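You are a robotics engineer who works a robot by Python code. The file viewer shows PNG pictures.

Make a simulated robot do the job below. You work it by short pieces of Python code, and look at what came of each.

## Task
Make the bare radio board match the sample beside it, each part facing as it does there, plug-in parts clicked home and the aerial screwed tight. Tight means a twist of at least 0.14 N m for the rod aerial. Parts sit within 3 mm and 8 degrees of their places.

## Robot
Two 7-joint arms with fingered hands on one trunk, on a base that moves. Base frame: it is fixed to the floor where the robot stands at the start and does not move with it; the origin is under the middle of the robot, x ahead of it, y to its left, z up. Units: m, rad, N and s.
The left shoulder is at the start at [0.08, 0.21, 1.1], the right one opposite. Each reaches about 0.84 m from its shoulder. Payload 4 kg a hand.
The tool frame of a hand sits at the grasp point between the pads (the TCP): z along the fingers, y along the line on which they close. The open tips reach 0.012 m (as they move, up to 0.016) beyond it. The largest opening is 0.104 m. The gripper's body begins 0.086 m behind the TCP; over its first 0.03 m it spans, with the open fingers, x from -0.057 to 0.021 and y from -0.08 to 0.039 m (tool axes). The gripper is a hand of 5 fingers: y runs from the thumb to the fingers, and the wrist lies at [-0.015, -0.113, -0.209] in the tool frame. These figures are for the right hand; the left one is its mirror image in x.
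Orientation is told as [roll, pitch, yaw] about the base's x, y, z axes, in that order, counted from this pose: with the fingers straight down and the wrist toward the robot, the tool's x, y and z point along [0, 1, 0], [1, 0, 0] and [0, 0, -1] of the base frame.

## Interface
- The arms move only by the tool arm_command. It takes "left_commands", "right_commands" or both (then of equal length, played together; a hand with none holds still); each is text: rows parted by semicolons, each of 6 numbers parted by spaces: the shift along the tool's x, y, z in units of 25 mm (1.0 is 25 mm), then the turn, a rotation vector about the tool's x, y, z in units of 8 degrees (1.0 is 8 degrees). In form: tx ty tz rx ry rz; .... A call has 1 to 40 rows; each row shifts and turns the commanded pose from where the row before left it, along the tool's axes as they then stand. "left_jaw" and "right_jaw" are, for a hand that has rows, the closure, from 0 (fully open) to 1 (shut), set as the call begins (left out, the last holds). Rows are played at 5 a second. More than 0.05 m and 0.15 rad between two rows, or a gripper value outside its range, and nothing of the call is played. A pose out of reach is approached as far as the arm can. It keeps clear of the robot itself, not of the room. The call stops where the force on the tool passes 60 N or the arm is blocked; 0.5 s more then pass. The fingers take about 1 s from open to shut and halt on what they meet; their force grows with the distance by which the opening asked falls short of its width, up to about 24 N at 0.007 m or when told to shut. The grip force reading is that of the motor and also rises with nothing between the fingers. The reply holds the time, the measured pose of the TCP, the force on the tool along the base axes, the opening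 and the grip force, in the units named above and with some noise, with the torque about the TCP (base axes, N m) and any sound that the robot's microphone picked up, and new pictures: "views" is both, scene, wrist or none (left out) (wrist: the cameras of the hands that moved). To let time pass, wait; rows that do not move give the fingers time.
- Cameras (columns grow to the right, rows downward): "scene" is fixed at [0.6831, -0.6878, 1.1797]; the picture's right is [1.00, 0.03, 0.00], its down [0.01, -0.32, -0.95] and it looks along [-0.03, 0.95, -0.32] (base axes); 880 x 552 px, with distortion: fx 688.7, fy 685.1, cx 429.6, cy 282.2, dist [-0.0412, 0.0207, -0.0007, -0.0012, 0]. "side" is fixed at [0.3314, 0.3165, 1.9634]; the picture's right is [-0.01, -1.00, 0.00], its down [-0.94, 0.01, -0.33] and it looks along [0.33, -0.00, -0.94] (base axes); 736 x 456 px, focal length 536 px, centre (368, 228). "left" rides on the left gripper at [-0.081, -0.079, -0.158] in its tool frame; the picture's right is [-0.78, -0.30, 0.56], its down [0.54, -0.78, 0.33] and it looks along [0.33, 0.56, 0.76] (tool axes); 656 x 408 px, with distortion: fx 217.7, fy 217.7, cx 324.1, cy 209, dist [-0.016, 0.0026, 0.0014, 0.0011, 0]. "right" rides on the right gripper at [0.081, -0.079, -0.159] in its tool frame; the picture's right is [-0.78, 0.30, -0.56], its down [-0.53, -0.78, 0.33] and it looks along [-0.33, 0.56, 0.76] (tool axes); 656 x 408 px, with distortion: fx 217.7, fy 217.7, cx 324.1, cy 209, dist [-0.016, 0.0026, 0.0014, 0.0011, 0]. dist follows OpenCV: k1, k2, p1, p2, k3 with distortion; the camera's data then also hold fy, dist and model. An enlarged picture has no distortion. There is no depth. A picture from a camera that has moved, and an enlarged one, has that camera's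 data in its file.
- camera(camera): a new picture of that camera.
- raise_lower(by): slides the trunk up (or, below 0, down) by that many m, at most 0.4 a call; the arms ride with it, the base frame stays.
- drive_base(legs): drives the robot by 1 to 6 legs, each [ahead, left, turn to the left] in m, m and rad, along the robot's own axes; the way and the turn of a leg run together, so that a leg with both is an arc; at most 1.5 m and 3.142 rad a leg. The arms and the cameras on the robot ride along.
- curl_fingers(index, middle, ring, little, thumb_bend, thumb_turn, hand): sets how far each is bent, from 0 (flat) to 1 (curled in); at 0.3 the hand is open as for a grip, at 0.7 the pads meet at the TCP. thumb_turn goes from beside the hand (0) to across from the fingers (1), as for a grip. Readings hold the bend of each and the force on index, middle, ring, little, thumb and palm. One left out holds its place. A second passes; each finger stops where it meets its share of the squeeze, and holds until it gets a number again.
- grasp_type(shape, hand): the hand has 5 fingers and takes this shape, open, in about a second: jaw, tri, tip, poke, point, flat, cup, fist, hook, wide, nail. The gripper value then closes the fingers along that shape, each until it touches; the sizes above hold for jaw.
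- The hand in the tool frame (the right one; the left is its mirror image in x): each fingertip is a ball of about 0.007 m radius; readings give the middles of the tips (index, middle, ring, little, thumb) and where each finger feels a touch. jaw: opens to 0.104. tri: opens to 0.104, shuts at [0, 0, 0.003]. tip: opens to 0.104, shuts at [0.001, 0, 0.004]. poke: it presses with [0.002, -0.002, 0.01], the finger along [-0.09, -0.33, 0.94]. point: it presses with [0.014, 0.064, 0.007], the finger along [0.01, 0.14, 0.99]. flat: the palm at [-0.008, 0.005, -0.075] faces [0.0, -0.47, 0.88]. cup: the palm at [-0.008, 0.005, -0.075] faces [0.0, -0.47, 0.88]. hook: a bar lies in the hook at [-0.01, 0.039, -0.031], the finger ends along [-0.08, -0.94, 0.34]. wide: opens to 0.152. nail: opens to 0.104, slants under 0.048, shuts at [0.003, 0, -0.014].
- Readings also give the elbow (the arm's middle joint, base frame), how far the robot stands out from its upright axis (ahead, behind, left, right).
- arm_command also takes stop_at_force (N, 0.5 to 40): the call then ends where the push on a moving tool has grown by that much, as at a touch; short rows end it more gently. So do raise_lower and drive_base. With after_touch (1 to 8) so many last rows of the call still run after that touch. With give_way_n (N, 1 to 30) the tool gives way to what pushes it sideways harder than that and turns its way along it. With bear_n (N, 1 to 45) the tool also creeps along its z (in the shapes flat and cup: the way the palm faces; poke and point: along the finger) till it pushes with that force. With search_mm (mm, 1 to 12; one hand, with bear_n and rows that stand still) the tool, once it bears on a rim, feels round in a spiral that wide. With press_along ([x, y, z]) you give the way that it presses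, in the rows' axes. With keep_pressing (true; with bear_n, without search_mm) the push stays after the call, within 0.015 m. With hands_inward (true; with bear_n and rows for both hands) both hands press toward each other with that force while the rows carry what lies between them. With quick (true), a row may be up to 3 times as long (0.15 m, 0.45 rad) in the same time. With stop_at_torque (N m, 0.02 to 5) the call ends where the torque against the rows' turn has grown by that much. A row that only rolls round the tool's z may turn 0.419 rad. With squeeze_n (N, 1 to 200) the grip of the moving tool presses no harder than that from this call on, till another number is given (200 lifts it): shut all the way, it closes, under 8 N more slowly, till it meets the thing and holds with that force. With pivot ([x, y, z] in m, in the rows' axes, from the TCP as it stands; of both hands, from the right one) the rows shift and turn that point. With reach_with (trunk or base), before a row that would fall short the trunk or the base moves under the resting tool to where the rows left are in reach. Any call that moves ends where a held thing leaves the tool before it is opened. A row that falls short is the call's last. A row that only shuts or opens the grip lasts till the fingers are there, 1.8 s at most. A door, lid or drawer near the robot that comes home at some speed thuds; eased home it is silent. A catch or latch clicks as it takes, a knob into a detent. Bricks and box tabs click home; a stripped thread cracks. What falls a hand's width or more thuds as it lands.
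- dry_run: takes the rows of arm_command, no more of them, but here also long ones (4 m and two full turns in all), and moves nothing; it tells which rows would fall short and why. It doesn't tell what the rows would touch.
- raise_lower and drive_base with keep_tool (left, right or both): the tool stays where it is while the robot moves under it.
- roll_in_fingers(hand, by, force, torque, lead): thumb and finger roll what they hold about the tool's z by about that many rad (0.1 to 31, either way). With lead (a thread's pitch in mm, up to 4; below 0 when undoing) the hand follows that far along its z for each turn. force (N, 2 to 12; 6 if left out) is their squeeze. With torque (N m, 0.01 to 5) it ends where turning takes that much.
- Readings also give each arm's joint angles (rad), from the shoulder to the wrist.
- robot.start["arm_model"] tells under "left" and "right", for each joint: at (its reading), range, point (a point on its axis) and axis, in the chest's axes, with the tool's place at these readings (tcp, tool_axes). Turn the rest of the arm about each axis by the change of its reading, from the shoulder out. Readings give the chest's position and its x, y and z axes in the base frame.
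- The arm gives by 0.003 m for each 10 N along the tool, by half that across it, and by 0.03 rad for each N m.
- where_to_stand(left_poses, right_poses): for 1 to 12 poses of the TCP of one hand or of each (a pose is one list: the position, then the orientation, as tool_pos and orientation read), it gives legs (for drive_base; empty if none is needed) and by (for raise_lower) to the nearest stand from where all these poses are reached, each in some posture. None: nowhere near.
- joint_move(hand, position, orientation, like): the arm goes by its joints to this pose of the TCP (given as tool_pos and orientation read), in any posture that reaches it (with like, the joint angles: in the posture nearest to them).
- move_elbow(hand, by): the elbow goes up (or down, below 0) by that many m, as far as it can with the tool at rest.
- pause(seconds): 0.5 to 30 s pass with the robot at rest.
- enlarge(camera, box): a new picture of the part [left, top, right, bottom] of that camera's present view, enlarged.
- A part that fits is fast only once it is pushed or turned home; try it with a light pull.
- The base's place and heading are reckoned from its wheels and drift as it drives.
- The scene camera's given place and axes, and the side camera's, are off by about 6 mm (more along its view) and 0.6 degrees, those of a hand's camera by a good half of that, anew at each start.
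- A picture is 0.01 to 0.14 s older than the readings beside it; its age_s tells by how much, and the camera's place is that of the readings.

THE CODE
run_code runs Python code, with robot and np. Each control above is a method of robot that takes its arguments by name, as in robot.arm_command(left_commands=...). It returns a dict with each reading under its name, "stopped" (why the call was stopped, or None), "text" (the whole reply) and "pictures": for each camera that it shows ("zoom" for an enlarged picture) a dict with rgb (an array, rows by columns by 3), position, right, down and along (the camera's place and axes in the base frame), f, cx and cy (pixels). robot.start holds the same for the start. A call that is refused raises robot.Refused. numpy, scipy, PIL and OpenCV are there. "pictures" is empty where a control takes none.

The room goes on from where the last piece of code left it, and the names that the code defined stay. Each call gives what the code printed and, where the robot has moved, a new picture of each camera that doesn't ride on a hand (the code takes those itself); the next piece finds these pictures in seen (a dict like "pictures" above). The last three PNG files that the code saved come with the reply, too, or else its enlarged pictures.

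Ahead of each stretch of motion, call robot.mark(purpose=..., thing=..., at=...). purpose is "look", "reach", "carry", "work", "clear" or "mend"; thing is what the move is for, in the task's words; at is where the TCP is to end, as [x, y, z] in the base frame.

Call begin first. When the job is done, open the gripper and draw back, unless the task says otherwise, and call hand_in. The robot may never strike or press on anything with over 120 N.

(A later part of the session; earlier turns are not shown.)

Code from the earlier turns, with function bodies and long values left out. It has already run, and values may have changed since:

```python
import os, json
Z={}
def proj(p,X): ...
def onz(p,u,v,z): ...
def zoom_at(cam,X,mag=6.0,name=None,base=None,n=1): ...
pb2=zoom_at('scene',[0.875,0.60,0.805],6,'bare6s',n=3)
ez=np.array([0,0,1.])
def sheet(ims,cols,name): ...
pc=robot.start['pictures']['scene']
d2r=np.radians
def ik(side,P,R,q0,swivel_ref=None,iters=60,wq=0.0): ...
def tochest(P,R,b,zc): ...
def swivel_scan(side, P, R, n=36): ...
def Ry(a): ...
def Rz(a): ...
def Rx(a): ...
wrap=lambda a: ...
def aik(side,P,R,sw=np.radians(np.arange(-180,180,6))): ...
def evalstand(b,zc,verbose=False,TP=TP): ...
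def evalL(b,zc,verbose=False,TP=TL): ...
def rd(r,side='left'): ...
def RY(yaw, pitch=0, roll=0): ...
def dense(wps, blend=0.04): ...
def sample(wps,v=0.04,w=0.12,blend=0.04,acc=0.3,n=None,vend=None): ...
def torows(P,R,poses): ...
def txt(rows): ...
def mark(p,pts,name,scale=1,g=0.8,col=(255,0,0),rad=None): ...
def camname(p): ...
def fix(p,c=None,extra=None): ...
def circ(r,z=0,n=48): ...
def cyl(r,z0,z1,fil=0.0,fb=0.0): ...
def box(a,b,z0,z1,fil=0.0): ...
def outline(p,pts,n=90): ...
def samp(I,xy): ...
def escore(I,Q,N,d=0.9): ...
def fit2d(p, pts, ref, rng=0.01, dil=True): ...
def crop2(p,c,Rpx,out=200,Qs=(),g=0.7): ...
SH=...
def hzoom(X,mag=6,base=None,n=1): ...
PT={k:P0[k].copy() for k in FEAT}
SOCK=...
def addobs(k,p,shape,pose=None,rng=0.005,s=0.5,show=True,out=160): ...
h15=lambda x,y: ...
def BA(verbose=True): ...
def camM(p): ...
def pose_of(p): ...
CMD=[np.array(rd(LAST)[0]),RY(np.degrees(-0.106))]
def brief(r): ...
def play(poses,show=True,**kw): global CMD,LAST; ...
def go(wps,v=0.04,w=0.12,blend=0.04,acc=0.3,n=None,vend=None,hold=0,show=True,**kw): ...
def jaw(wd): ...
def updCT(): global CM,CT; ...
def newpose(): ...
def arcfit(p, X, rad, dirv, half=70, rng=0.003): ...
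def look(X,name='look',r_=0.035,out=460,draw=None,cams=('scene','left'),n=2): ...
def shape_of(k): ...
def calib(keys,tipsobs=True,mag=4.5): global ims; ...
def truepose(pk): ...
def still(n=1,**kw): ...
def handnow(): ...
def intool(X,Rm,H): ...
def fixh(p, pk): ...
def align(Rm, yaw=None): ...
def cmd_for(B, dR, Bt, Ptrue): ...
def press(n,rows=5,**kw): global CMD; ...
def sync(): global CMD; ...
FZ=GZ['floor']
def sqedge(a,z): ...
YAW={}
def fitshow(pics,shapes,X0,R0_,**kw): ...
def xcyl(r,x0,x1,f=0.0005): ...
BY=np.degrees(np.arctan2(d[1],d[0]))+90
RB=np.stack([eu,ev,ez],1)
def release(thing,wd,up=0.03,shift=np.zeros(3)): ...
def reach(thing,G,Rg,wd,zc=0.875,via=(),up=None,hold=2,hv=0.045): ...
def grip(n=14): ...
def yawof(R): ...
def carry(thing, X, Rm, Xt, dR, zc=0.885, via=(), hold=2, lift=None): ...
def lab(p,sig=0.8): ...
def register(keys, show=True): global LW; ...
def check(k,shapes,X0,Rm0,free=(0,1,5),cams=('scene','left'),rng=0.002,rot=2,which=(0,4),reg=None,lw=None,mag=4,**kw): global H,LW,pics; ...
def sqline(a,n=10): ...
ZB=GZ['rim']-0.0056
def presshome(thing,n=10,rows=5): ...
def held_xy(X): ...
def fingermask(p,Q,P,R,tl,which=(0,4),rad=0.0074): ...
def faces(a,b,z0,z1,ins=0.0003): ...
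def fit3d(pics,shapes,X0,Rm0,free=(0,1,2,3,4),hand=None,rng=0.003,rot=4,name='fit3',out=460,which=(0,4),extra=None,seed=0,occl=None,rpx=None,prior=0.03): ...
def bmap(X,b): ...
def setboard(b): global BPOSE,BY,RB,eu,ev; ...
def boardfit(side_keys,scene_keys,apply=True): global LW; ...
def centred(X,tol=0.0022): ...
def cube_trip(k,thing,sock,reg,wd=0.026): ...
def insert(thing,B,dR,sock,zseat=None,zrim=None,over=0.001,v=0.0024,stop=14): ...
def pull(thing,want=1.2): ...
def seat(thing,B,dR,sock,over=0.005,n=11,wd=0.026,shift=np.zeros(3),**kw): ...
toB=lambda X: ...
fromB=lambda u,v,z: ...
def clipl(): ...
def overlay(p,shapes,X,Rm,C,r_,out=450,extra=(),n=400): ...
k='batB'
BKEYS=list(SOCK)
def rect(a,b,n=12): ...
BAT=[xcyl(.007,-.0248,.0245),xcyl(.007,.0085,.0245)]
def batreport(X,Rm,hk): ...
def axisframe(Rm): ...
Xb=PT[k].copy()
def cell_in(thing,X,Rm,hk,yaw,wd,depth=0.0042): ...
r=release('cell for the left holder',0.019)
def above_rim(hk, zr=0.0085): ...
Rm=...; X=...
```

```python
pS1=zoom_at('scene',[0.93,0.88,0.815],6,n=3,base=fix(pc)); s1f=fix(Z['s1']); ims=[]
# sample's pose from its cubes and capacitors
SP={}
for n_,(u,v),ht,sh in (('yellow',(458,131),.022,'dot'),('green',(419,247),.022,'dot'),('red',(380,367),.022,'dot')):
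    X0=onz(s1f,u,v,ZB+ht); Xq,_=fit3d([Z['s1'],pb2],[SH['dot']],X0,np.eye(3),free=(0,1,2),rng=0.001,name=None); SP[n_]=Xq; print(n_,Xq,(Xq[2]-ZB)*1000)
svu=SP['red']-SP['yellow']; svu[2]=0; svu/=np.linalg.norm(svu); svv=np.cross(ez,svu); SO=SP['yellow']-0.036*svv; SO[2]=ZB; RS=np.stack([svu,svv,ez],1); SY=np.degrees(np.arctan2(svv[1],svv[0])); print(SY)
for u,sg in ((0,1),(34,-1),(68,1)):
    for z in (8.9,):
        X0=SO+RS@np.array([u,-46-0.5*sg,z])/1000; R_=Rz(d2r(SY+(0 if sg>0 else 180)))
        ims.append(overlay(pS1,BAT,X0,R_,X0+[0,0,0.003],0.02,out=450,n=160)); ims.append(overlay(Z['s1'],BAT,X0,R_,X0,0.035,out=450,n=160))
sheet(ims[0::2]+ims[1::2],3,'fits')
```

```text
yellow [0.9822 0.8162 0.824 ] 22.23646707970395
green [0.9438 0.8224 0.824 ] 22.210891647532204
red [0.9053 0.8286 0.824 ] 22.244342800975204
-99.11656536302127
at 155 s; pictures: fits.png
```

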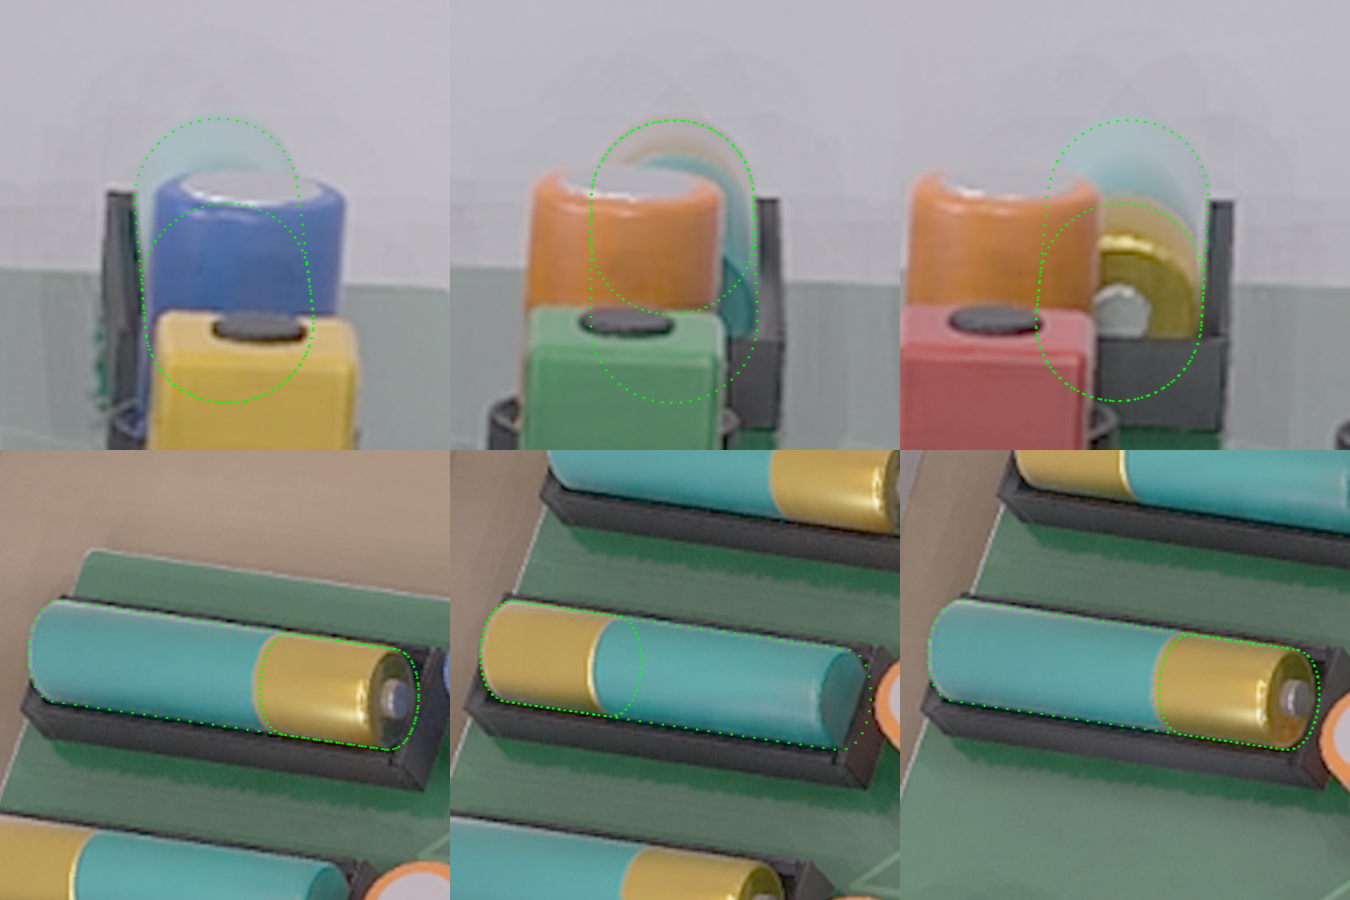

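```python
robot.mark(purpose='work',thing='cell in the left holder',at=list(CMD[0]+[0,0,0.006]))
r=go([(CMD[0]+[0,0,0.011],CMD[1])],v=0.006,acc=1)
r=still(1,left_jaw=0.985,squeeze_n=20)
r=go([(CMD[0]+[0,0,-0.011],CMD[1])],v=0.002,acc=1,hold=2,stop_at_force=10)
if r['stopped']: print(sync())
X,Rm=check(k,BAT,X,Rm,free=(2,4),rng=0.002,rot=2,mag=3,rpx=0.042,out=600,reg=['r3','h3','r4','pot'],extra=[rect(.0186,.0545)@RB.T+PT['h1']],occl=above_rim('h1')); batreport(X,Rm,'h1'); os.remove('reg.png')
```

```text
t 155.9 stop None P [0.8221 0.7135 0.8307] rpy [ 1.89  0.23 81.88] dP [-0.5  0.4  1.1] F [0.7, -0.1, -1.1] M [0.03, 0.0, -0.02] w 0.0203 g 0.1 ff [0.1, 0.0, 0.0, 0.1, 0.0, 0.0] idx [0.0006 0.0172 0.0046] th [ 0.0001 -0.018   0.0027] elb [0.4997, 0.6172, 1.0853] q [1.363, 1.506, -1.696, 1.23, 0.901, -1.388, 1.506] {"left joints allow a turn about the tool's z of": [2.269, -1.222]}
t 157.2 stop None P [0.8221 0.7134 0.8302] rpy [ 2.06  0.23 81.76] dP [-0.5  0.3  0.6] F [0.2, 0.3, -0.2] M [0.03, 0.02, -0.01] w 0.0 g 20.0 ff [0.1, 0.1, 0.0, 0.0, 0.1, 0.2] idx [-0.0022  0.0023  0.0038] th [-0.0002 -0.0086  0.0034] elb [0.4997, 0.6172, 1.0853] q [1.363, 1.506, -1.696, 1.23, 0.901, -1.386, 1.506] {'left_mean force': [-0.12, -0.22, 0.16], "left joints allow a turn about the tool's z of": [2.269, -1.222]}
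t 159.4 stop stopped in row 8 (left hand): the force on the tool changed by as much as was asked; the commanded pose now lies on the row's line, as far along as the tool got P [0.8232 0.7124 0.8262] rpy [ 1.72 -0.23 81.82] dP [0. 0. 0.] F [0.2, -0.2, 4.0] M [0.04, 0.04, -0.02] w 0.0 g 20.3 ff [0.0, 0.1, 0.0, 0.1, 0.0, 0.1] idx [-0.0028  0.0014  0.0038] th [ 0.0022 -0.0074  0.0038] elb [0.501, 0.6162, 1.0776] q [1.36, 1.494, -1.698, 1.223, 0.881, -1.381, 1.511] {'left_mean force': [-0.42, -0.25, 9.34], "left joints allow a turn about the tool's z of": [2.269, -1.222], 'stopped in row 8 (left hand)': "the force on the tool changed by as much as was asked; the commanded pose now lies on the row's line, as far along as the tool got"}
(array([ 0.49,  2.26, -2.12]), array([-0.13, -0.02,  0.02]))
reg [-0.2  0.1 -0.3 -0.7 -0.8  0.2] {'r3': 0.1, 'h3': 0.3}
batB at [0.823  0.7121 0.8108] d [0.  0.  0.1] in tool [-0.2 -1.8 15.8] yaw -5.8 tilt [0.4 0. ] hand-cmd [-0.1 -0.9  2.4]
end 1 [-0.7 24.2 -6.2]
end -1 [ -0.7 -25.8  -5.8]
at 159 s; pictures: scene, side, fit3.png
```

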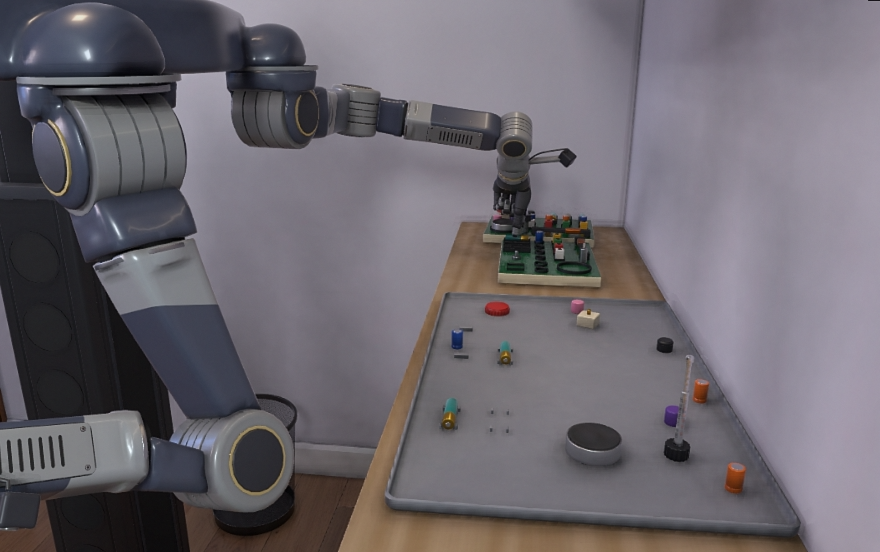

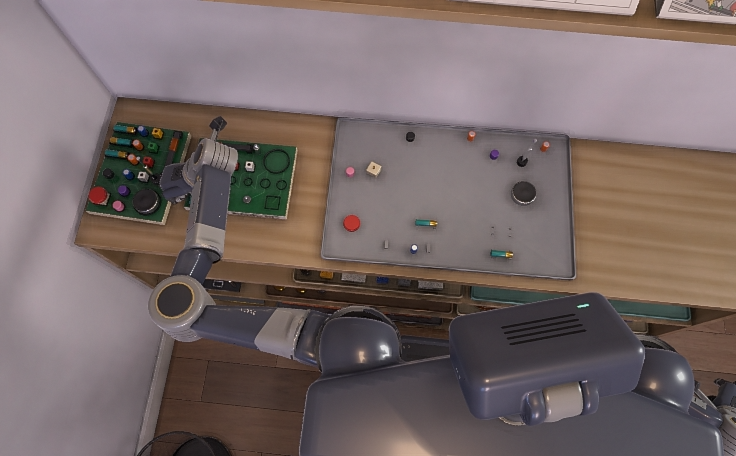

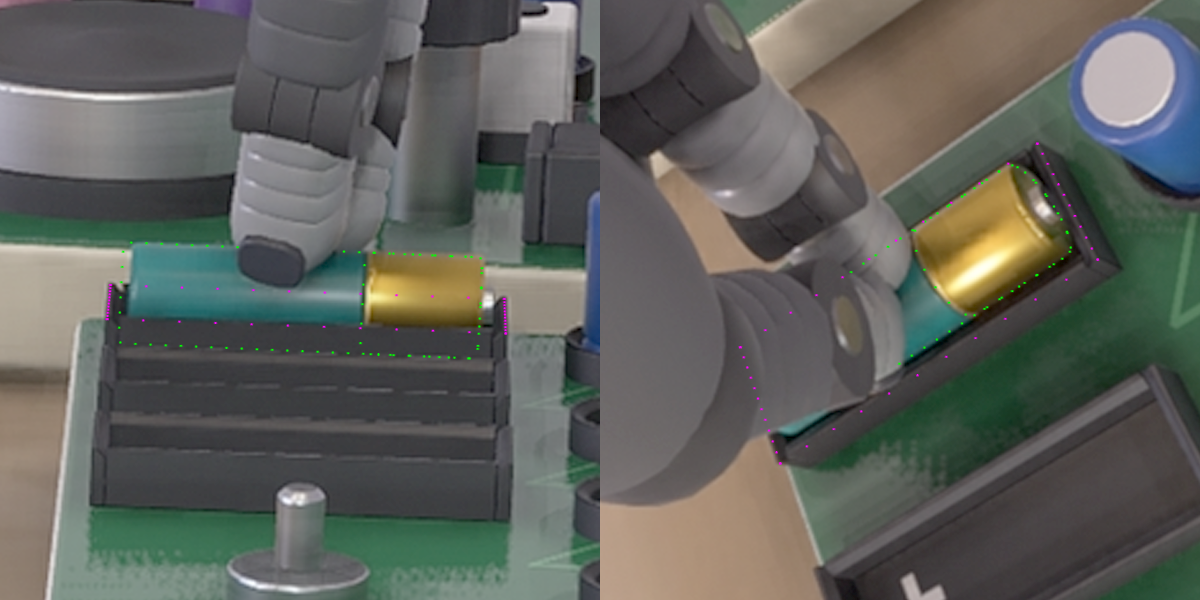

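```python
k='batA'; G=np.r_[PT[k][:2],FZ+0.0125]
for roll in (0,-8,-15):
    Rg=RY(YAW[k]+180,0,roll); dR=Rz(d2r(BY+180-YAW[k]-360)); T=PT['h2']+[0,0,0.012]
    w=[tuple(CMD),(np.r_[CMD[0][:2],0.875],CMD[1]),(np.r_[G[:2],0.86],Rg),(G,Rg),(np.r_[G[:2],0.87],Rg),(T+[0,0,0.05],dR@Rg),(T,dR@Rg)]
    poses=sample(w,0.05,0.15,0.001,1); print(roll,len(poses),robot.dry_run(left_commands=txt(torows(*CMD,poses[:40])))['text'][:300])
    P,R=tochest(G,Rg,(0.324,0.1245,-0.107),1.10); o,d=aik('left',P,R,np.radians(np.arange(20,131,10))); o=[x for x in o if x[4]==-1 and x[2][5]<0]
    print([(round(x[0],2),round(np.degrees(x[1]))) for x in o])
```

```text
0 27 every row is in reach
left fingertips at the last pose, as now bent (base frame): [[0.822, 0.674, 0.819], [0.817, 0.686, 0.876], [0.817, 0.702, 0.883], [0.817, 0.714, 0.889], [0.813, 0.68, 0.819]]
[(np.float64(0.04), 100), (np.float64(0.03), 110), (np.float64(0.04), 120), (np.float64(0.06), 130)]
-8 27 every row is in reach
left fingertips at the last pose, as now bent (base frame): [[0.822, 0.674, 0.818], [0.816, 0.679, 0.876], [0.816, 0.694, 0.885], [0.816, 0.704, 0.893], [0.813, 0.68, 0.818]]
[(np.float64(0.06), 100), (np.float64(0.17), 110), (np.float64(0.21), 120), (np.float64(0.24), 130)]
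-15 27 left hand would fall short: row 19 (row 19: the arm would meet the robot's body; short by 0.035 m and 0.105 rad; another posture of the arm reaches the last pose; with reach_with the robot looks for a place from which the rows are in reach)
left fingertips at the last pose, as now bent (base frame):
[(np.float64(0.02), 100), (np.float64(0.12), 110), (np.float64(0.22), 120), (np.float64(0.29), 130)]
at 159 s; pictures: scene, side
```

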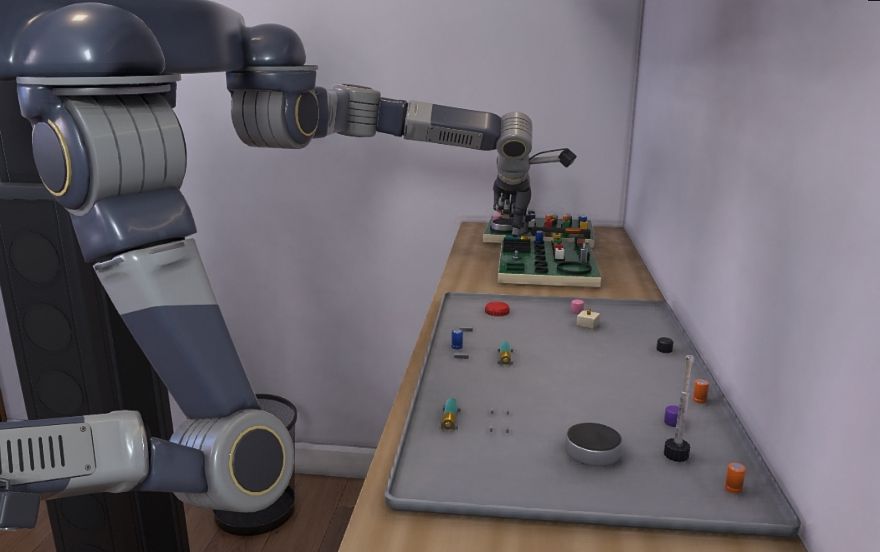

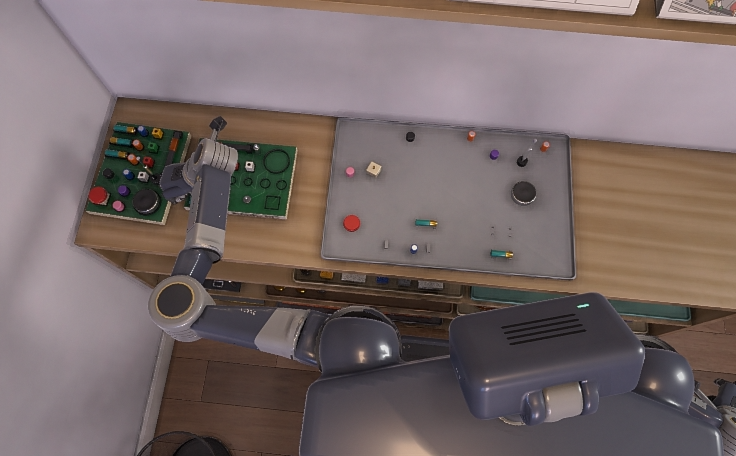

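```python
Rg=RY(YAW[k]+180,0,-8); G=np.r_[PT[k][:2],FZ+0.0095]-Rg@[0,0,0.0035]
r=reach('cell for the middle holder',G,Rg,0.062)
X,Rm=check(k,BAT,PT[k],Rz(d2r(YAW[k])),free=(0,1,5),rng=0.001,rot=1,mag=3,rpx=0.05,out=600)
```

```text
t 164.5 stop None P [0.7587 0.1718 0.7971] rpy [ 8.14 -0.34 86.23] dP [ 0.3  0.5 -0.3] F [-0.9, -0.2, -0.2] M [0.0, 0.0, -0.02] w 0.064 g 0.2 ff [0.1, 0.1, 0.0, 0.0, 0.0, 0.0] idx [-0.0004  0.038   0.005 ] th [ 0.0003 -0.0395  0.0028] elb [0.7224, 0.3193, 1.148] q [0.031, 1.689, -2.084, 1.358, 1.751, -1.763, 2.812] {'left_mean force': [-0.04, 0.0, -0.18], "left joints allow a turn about the tool's z of": [1.571, -0.349]}
batA at [0.7582 0.1713 0.792 ] d [0.2 0.  0. ] in tool [0.  0.6 5.4] yaw -93.7 tilt [0. 0.] hand-cmd [ 0.5 -0.6 -0. ]
at 164 s; pictures: scene, side, fit3.png
```

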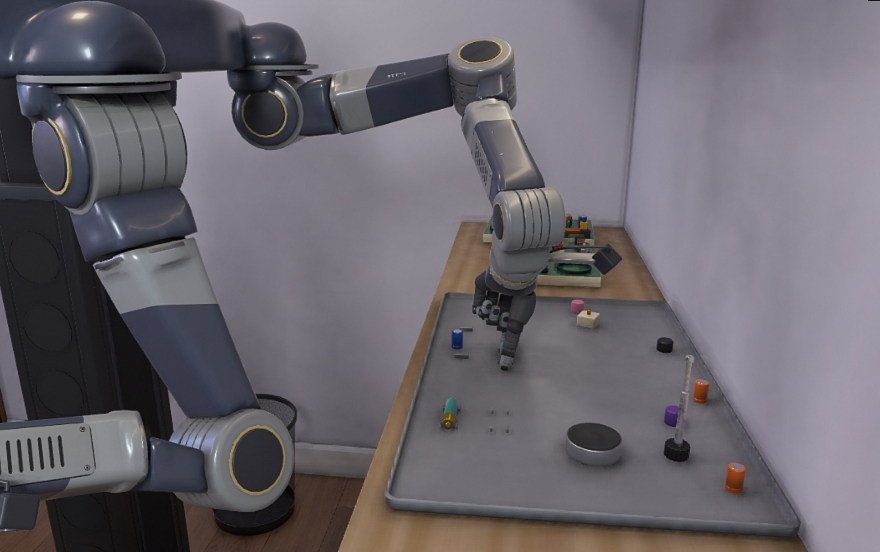

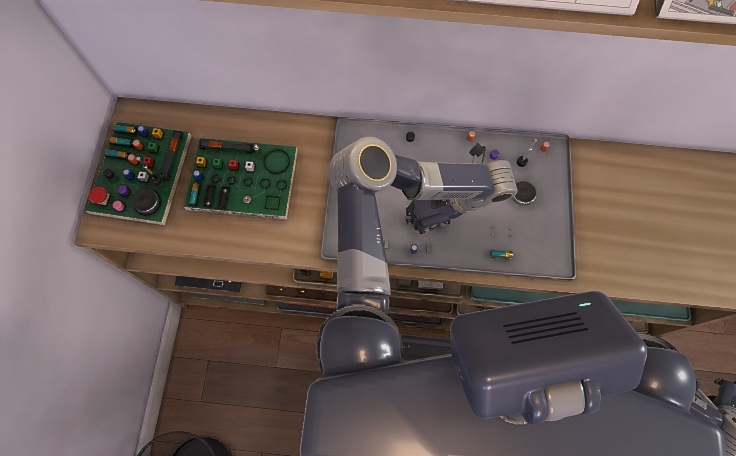

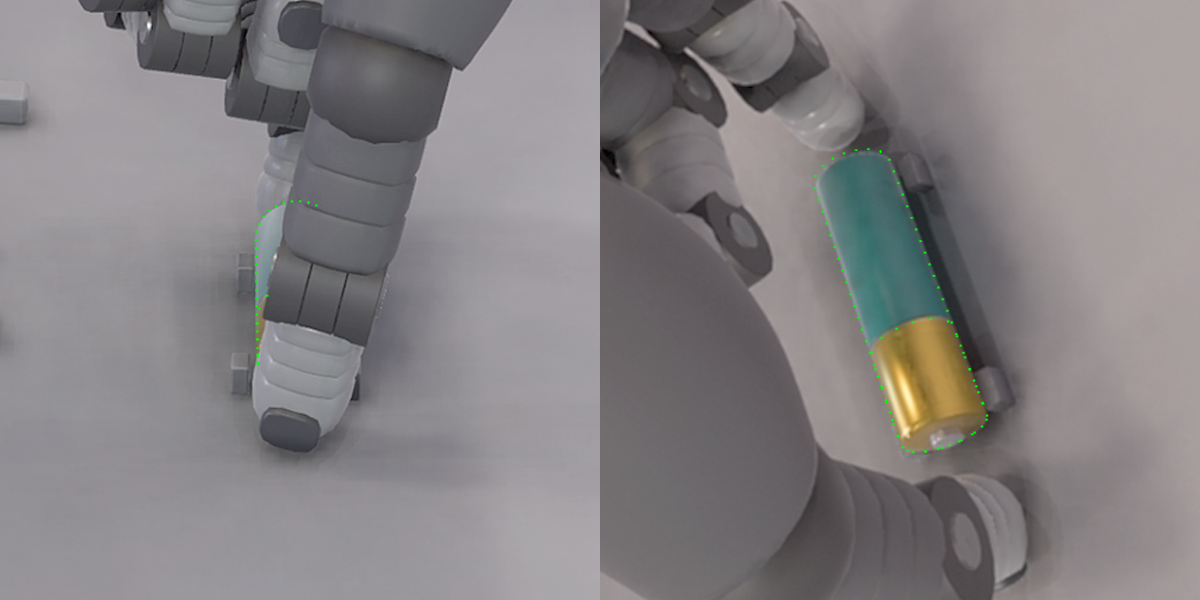

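```python
r=grip(8)
if not 0.040<r['left_width']<0.053: raise RuntimeError('grip')
Xb=PT[k].copy(); Xb[:2]=held_xy(Xb)[:2]
X,Rm=carry('cell for the middle holder',Xb,Rz(d2r(YAW[k])),PT['h2']+[0,0,0.012],Rz(d2r(BY-180-YAW[k])),zc=0.875)
boardfit(BKEYS,BKEYS)
X,Rm=check(k,BAT,X,Rm,free=(0,1,2,4,5),rng=0.003,rot=3,mag=3,rpx=0.045,out=600,reg=['r3','r4','r5','pot','tun'],extra=[rect(.0186,.0545)@RB.T+PT['h2']]); batreport(X,Rm,'h2')
```

```text
t 165.6 stop None P [0.7587 0.1717 0.7972] rpy [ 8.14 -0.29 86.23] dP [ 0.3  0.4 -0.2] F [-0.5, -0.1, -0.5] M [0.0, 0.04, -0.01] w 0.0466 g 7.6 ff [1.4, 0.1, 0.1, 0.0, 1.2, 0.0] idx [0.     0.029  0.0031] th [ 0.0007 -0.0327  0.0029] elb [0.7224, 0.3193, 1.148] q [0.033, 1.689, -2.082, 1.358, 1.751, -1.763, 2.812] {'left_mean force': [0.13, -0.04, 0.3], 'left_touch': [[-0.0006, 0.024, 0.0057], None, None, None, [-0.0008, -0.0274, 0.003]], "left joints allow a turn about the tool's z of": [1.571, -0.349]}
left hand would fall short: row 7 (row 7: the arm would meet the robot's body; short by 0.011 m and 0.035 rad; another posture of the arm reaches the last pose; with reach_with the robot looks for a place from which the rows are in reach)
left fingertips at the last pose, as now bent (base frame): [[0.851, 0.675, 0.823], [0.818, 0.68, 0.875], [0.816, 0.694, 0.886], [0.816, 0.705, 0.894], [0.789, 0.681, 0.824]]
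Traceback (most recent call last):
  File "code85", line 5, in <module>
    X,Rm=carry('cell for the middle holder',Xb,Rz(d2r(YAW[k])),PT['h2']+[0,0,0.012],Rz(d2r(BY-180-YAW[k])),zc=0.875)
         ~~~~~^^^^^^^^^^^^^^^^^^^^^^^^^^^^^^^^^^^^^^^^^^^^^^^^^^^^^^^^^^^^^^^^^^^^^^^^^^^^^^^^^^^^^^^^^^^^^^^^^^^^^^
  File "code48", line 10, in carry
    if not d.startswith('every row'): print(d); raise RuntimeError('not in reach')
                                                ^^^^^^^^^^^^^^^^^^^^^^^^^^^^^^^^^^
RuntimeError: not in reach
at 166 s; pictures: scene, side
```

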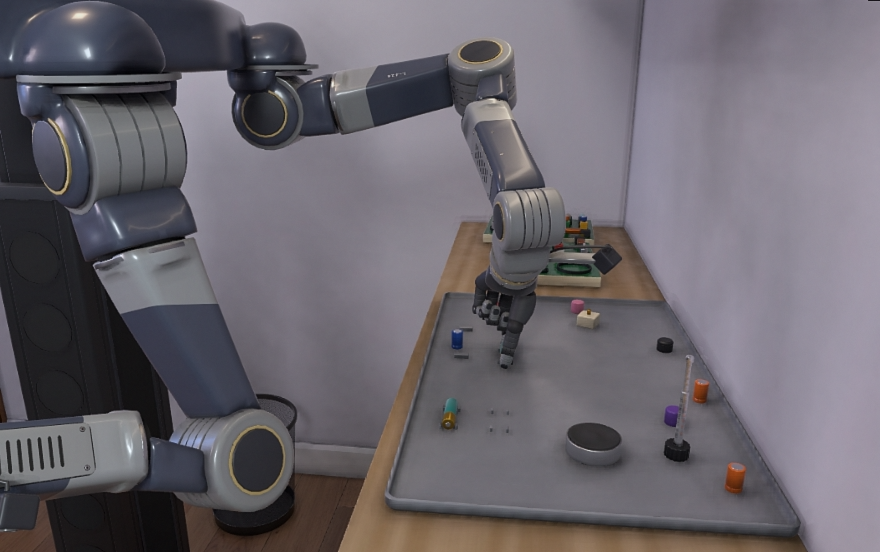

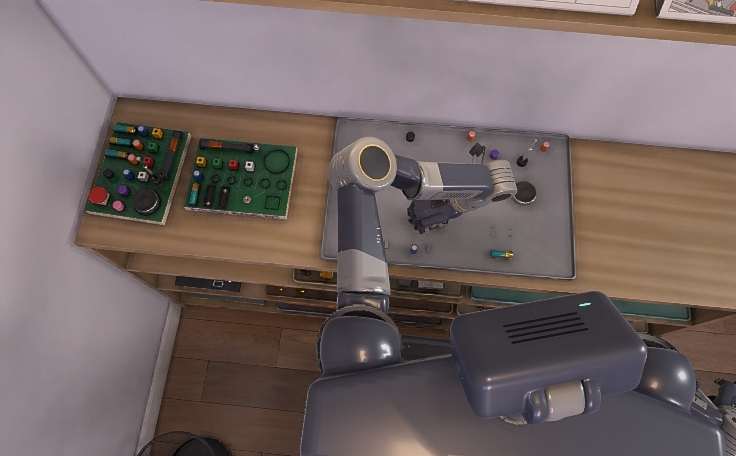

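```python
r=still(2)
dR=Rz(d2r(BY-180-YAW[k])); T,Rt=cmd_for(Xb,dR,PT['h2']+[0,0,0.012],CMD[0])
for lift,vx,vy,f in ((0.84,0.83,0.33,0.35),(0.84,0.86,0.35,0.3),(0.83,0.84,0.3,0.5)):
    Rv=Rz(d2r(f*(BY-180-YAW[k])))@CMD[1]; via=[(np.array([vx,vy,0.865]),Rv)]
    w=[tuple(CMD),(np.r_[CMD[0][:2],lift],CMD[1])]+via+[(np.r_[T[:2],0.875],Rt),(T,Rt)]
    poses=sample(w,0.046,0.135,[0.04,0.08,0.03],0.25,None,0.15); print(len(poses),robot.dry_run(left_commands=txt(torows(*CMD,poses[:40])))['text'][:200])
```

```text
t 166.5 stop None P [0.7586 0.1717 0.797 ] rpy [ 8.14 -0.34 86.23] dP [ 0.2  0.4 -0.4] F [-0.7, 0.7, -0.3] M [0.03, 0.02, 0.02] w 0.0448 g 8.2 ff [7.9, 0.0, 0.1, 0.1, 8.0, 0.0] idx [-0.0002  0.0279  0.0044] th [ 0.0001 -0.0315  0.0033] elb [0.7224, 0.3193, 1.148] q [0.031, 1.689, -2.084, 1.358, 1.751, -1.763, 2.812] {'left_mean force': [0.3, -0.07, -0.09], 'left_touch': [[-0.0005, 0.0239, 0.0043], None, None, None, [-0.0007, -0.0262, 0.0025]], "left joints allow a turn about the tool's z of": [1.571, -0.349]}
19 left hand would fall short: row 7 (row 7: the arm would meet the robot's body; short by 0.01 m and 0.035 rad; another posture of the arm reaches the last pose; with reach_with the robot looks for a pl
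19 left hand would fall short: row 7 (row 7: the arm would meet the robot's body; short by 0.011 m and 0.035 rad; another posture of the arm reaches the last pose; with reach_with the robot looks for a p
21 left hand would fall short: row 10 (row 10: the arm would meet the robot's body; short by 0.043 m and 0.087 rad; another posture of the arm reaches the last pose; with reach_with the robot looks for a
at 166 s; pictures: scene, side
```

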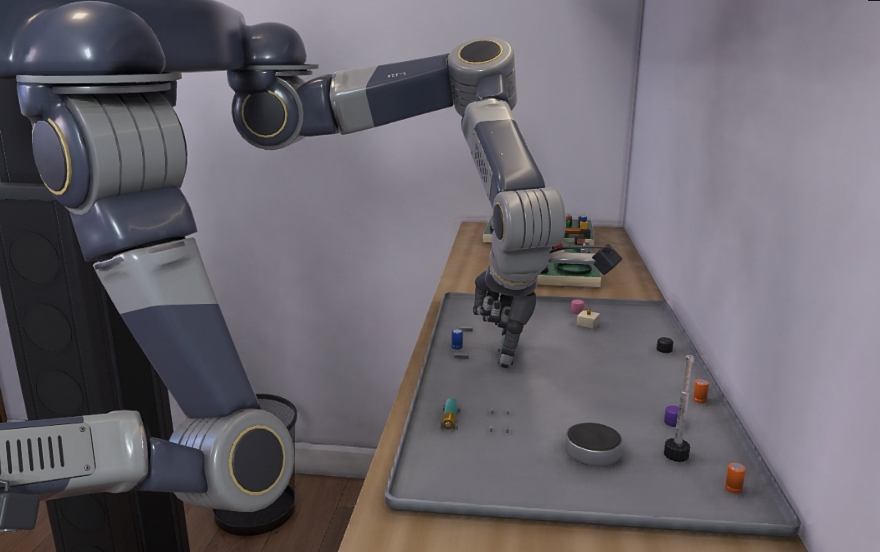

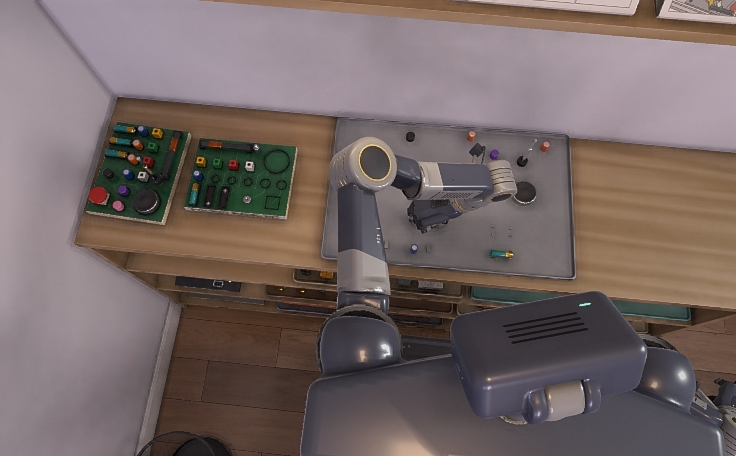

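```python
for lift,vx,vy,vz,f,v in ((0.84,0.79,0.40,0.86,0.0,0.046),(0.84,0.79,0.40,0.86,0.15,0.046),(0.83,0.79,0.35,0.84,0.1,0.046),(0.83,0.79,0.35,0.84,0.3,0.046),(0.83,0.79,0.35,0.84,0.3,0.03),(0.86,0.79,0.45,0.87,0.0,0.046),(0.83,0.77,0.2,0.83,0.4,0.04)):
    Rv=Rz(d2r(f*(BY-180-YAW[k])))@CMD[1]; via=[(np.array([vx,vy,vz]),Rv)]
    w=[tuple(CMD),(np.r_[CMD[0][:2],lift],CMD[1])]+via+[(np.r_[T[:2],0.87],Rt),(T,Rt)]
    poses=sample(w,v,0.135,[0.04,0.08,0.03],0.25,None,0.15); print(lift,vx,vy,vz,f,v,len(poses),robot.dry_run(left_commands=txt(torows(*CMD,poses[:40])))['text'][:110])
```

```text
0.84 0.79 0.4 0.86 0.0 0.046 23 every row is in reach
left fingertips at the last pose, as now bent (base frame): [[0.85, 0.675, 0.823], [0.81
0.84 0.79 0.4 0.86 0.15 0.046 22 every row is in reach
left fingertips at the last pose, as now bent (base frame): [[0.85, 0.674, 0.823], [0.81
0.83 0.79 0.35 0.84 0.1 0.046 21 left hand would fall short: row 8 (row 8: the arm would meet the robot's body; short by 0.029 m and 0.122 rad;
0.83 0.79 0.35 0.84 0.3 0.046 19 every row is in reach
left fingertips at the last pose, as now bent (base frame): [[0.85, 0.674, 0.823], [0.81
0.83 0.79 0.35 0.84 0.3 0.03 24 left hand would fall short: row 9 (row 9: the arm would meet the robot's body; short by 0.01 m and 0.035 rad; 
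0.86 0.79 0.45 0.87 0.0 0.046 25 every row is in reach
left fingertips at the last pose, as now bent (base frame): [[0.85, 0.674, 0.823], [0.81
0.83 0.77 0.2 0.83 0.4 0.04 23 every row is in reach
left fingertips at the last pose, as now bent (base frame): [[0.849, 0.674, 0.823], [0.8
at 166 s; pictures: scene, side
```

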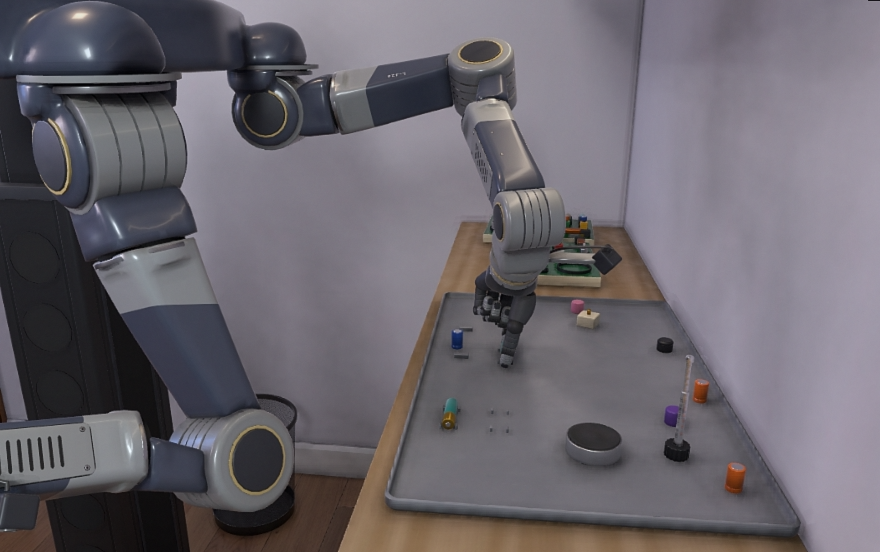

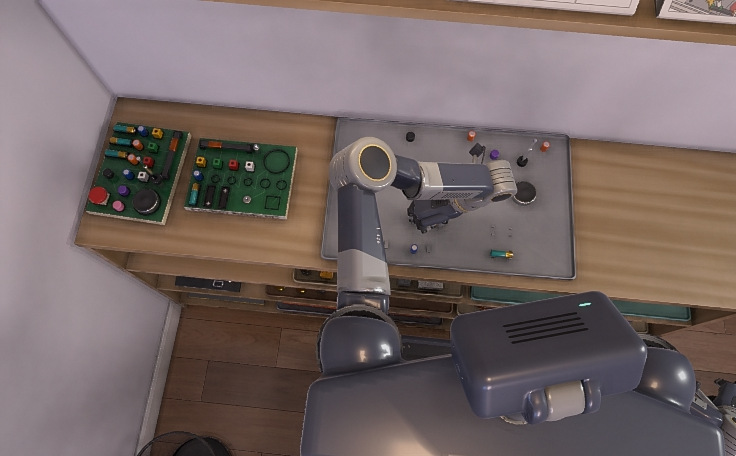

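```python
X,Rm=carry('cell for the middle holder',Xb,Rz(d2r(YAW[k])),PT['h2']+[0,0,0.012],dR,zc=0.87,lift=0.84,via=[(np.array([0.79,0.40,0.86]),CMD[1])])
boardfit(BKEYS,BKEYS)
X,Rm=check(k,BAT,X,Rm,free=(0,1,2,4,5),rng=0.003,rot=3,mag=3,rpx=0.045,out=600,reg=['r3','r4','r5','pot','tun'],extra=[rect(.0186,.0545)@RB.T+PT['h2']]); batreport(X,Rm,'h2')
```

```text
t 172.3 stop None P [0.8211 0.677  0.8287] rpy [ 8.02  0.17 -5.67] dP [-1.   0.4  1.6] F [-0.3, -0.2, -0.7] M [0.02, 0.02, -0.02] w 0.044 g 8.8 ff [7.4, 0.1, 0.1, 0.1, 7.4, 0.0] idx [-0.0002  0.0279  0.0044] th [ 0.0001 -0.0315  0.0033] elb [0.4119, 0.6282, 1.0933] q [1.651, 1.543, -1.756, 1.312, 1.724, -0.737, -0.443] {'left_mean force': [-0.11, 0.03, -0.36], 'left_touch': [[0.0005, 0.0243, 0.0039], None, None, None, [-0.0001, -0.0267, 0.0033]], "left joints allow a turn about the tool's z of": [1.396, -0.175]}
board [-0.4  -0.14] mm 0.16 deg [('si', 'r3', 0.95, 0.1), ('si', 'r4', 0.94, 0.1), ('si', 'r5', 0.93, 0.2), ('si', 'r6', 0.94, 0.2), ('si', 'spkS', 0.98, 0.1), ('si', 'tun', 0.95, 0.2), ('si', 'pot', 0.96, 0.0), ('sc', 'r2', 0.94, 0.0), ('sc', 'r3', 0.97, 0.0), ('sc', 'r4', 0.97, 0.0), ('sc', 'r5', 0.96, 0.1), ('sc', 'r6', 0.96, 0.1), ('sc', 'spkS', 0.99, 0.1), ('sc', 'tun', 0.97, 0.1), ('sc', 'pot', 0.91, 0.3), ('sc', 'h3', 0.96, 0.2)]
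reg [ 0.  -0.3 -0.3 -0.8 -0.4 -0. ] {'r3': 0.5, 'r4': 0.4, 'r5': 0.5, 'pot': 2.0, 'tun': 0.1}
batA at [0.8206 0.6772 0.822 ] d [ 0.2 -0.3  0.2] in tool [-0.3 -0.8  5.8] yaw 174.3 tilt [0.8 0. ] hand-cmd [-0.7  0.1  0.6]
end 1 [  0.4 -24.7   5.6]
end -1 [ 0.3 25.3  4.9]
at 172 s; pictures: scene, side, reg.png, fit3.png
```

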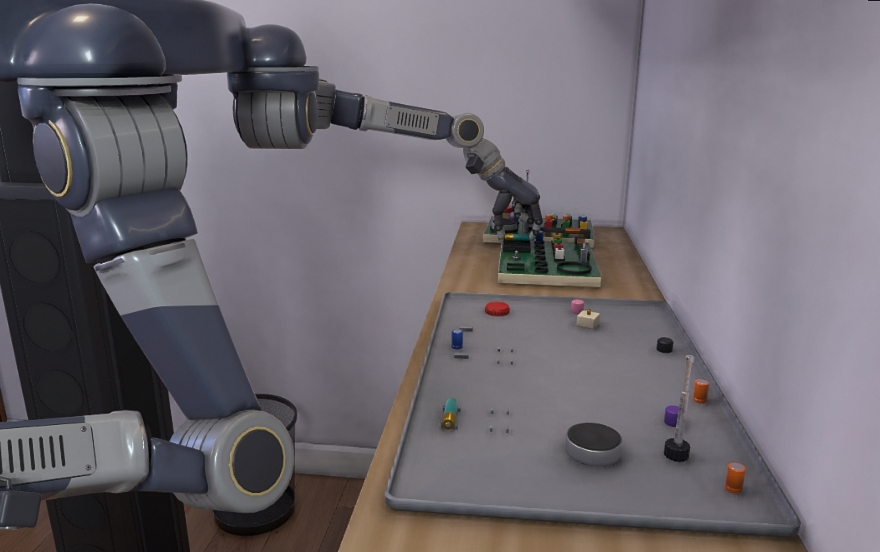

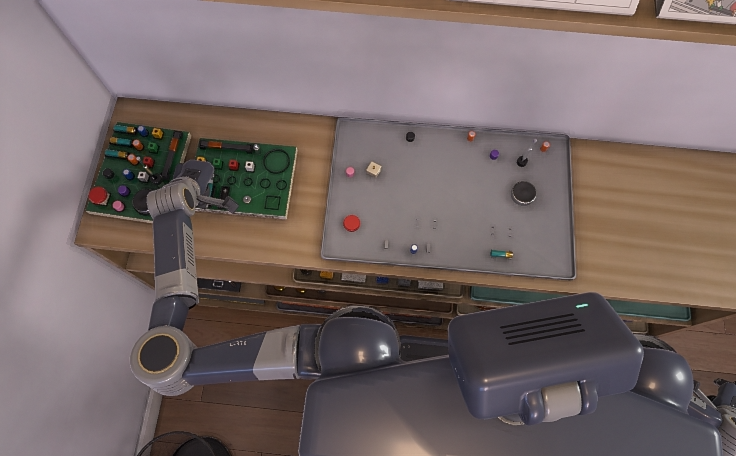

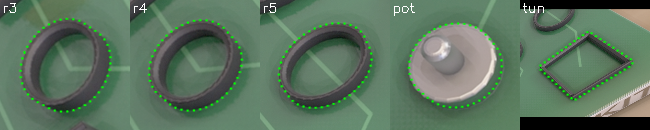

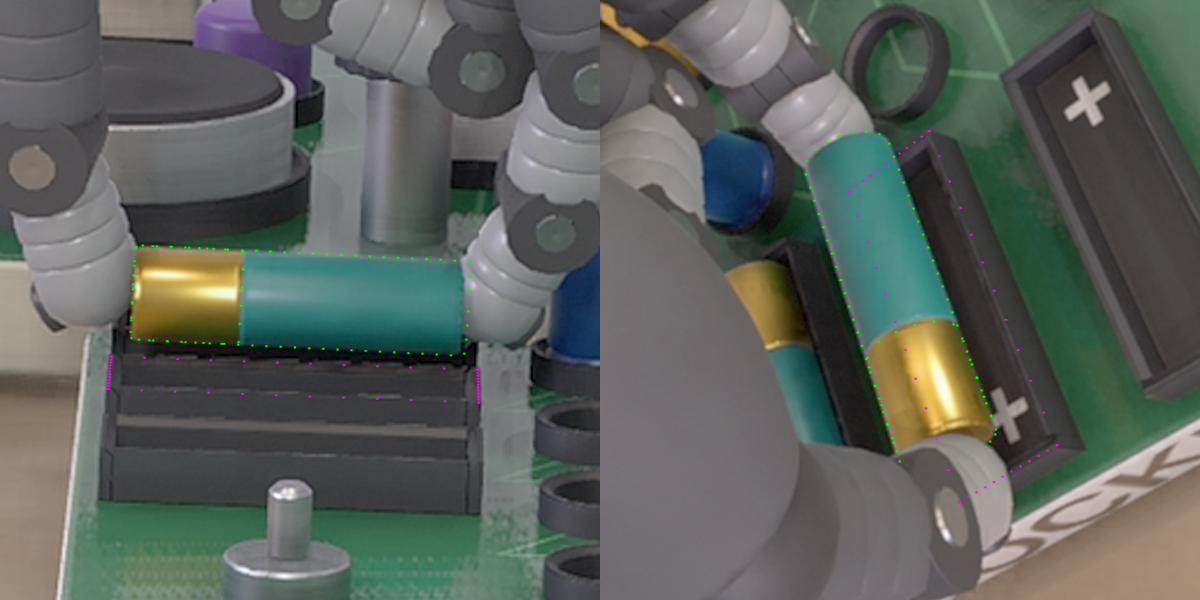

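```python
r=cell_in('cell for the middle holder',X,Rm,'h2',BY+180,0.056,depth=0.0035)
r=release('cell in the middle holder',0.057)
X,Rm=check(k,BAT,PT['h2']+[0,0,0.001],Rz(d2r(BY+180)),free=(0,1,2,4),rng=0.002,rot=3,mag=3,rpx=0.045,out=600,reg=['r3','r4','r5','tun'],extra=[rect(.0186,.0545)@RB.T+PT['h2']],occl=above_rim('h2')); batreport(X,Rm,'h2'); os.remove('reg.png')
```

```text
t 173.8 stop None P [0.8207 0.6773 0.8187] rpy [ 7.91 -0.86 -5.56] dP [-1.3  0.4  0.3] F [-1.1, 0.4, 0.5] M [-0.01, 0.04, -0.01] w 0.044 g 8.4 ff [7.5, 0.0, 0.1, 0.0, 7.6, 0.0] idx [-0.0002  0.0279  0.0044] th [ 0.0001 -0.0315  0.0033] elb [0.4119, 0.6243, 1.0867] q [1.656, 1.515, -1.759, 1.307, 1.712, -0.714, -0.457] {'left_mean force': [0.2, -0.02, 0.13], 'left_touch': [[0.0001, 0.0245, 0.0039], None, None, None, [0.0004, -0.0253, 0.0033]], "left joints allow a turn about the tool's z of": [1.396, -0.175]}
t 175.3 stop None P [0.821  0.6771 0.8187] rpy [ 7.91 -0.86 -5.56] dP [-1.   0.2  0.3] F [0.1, -0.1, 0.1] M [0.02, 0.0, 0.0] w 0.0587 g 0.0 ff [0.1, 0.0, 0.1, 0.0, 0.0, 0.0] idx [0.     0.0375 0.0041] th [ 0.001  -0.0366  0.0028] elb [0.4119, 0.6243, 1.0867] q [1.656, 1.515, -1.759, 1.307, 1.712, -0.714, -0.457] {'left_mean force': [-0.21, 0.36, 0.19], "left joints allow a turn about the tool's z of": [1.396, -0.175]}
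reg [ 0.3  0.   0.4  0.8  0.7 -0.3] {'r3': 0.2, 'r4': 0.3, 'r5': 0.2, 'tun': 0.3}
batA at [0.8214 0.6781 0.8107] d [ 1.1  0.6 -0.1] in tool [-0.2 -1.1  7.6] yaw 174.2 tilt [0.1 0. ] hand-cmd [ 0.3  0.3 -0.1]
end 1 [ -0.7 -24.   -6. ]
end -1 [-0.7 26.  -6.1]
at 175 s; pictures: scene, side, fit3.png
```

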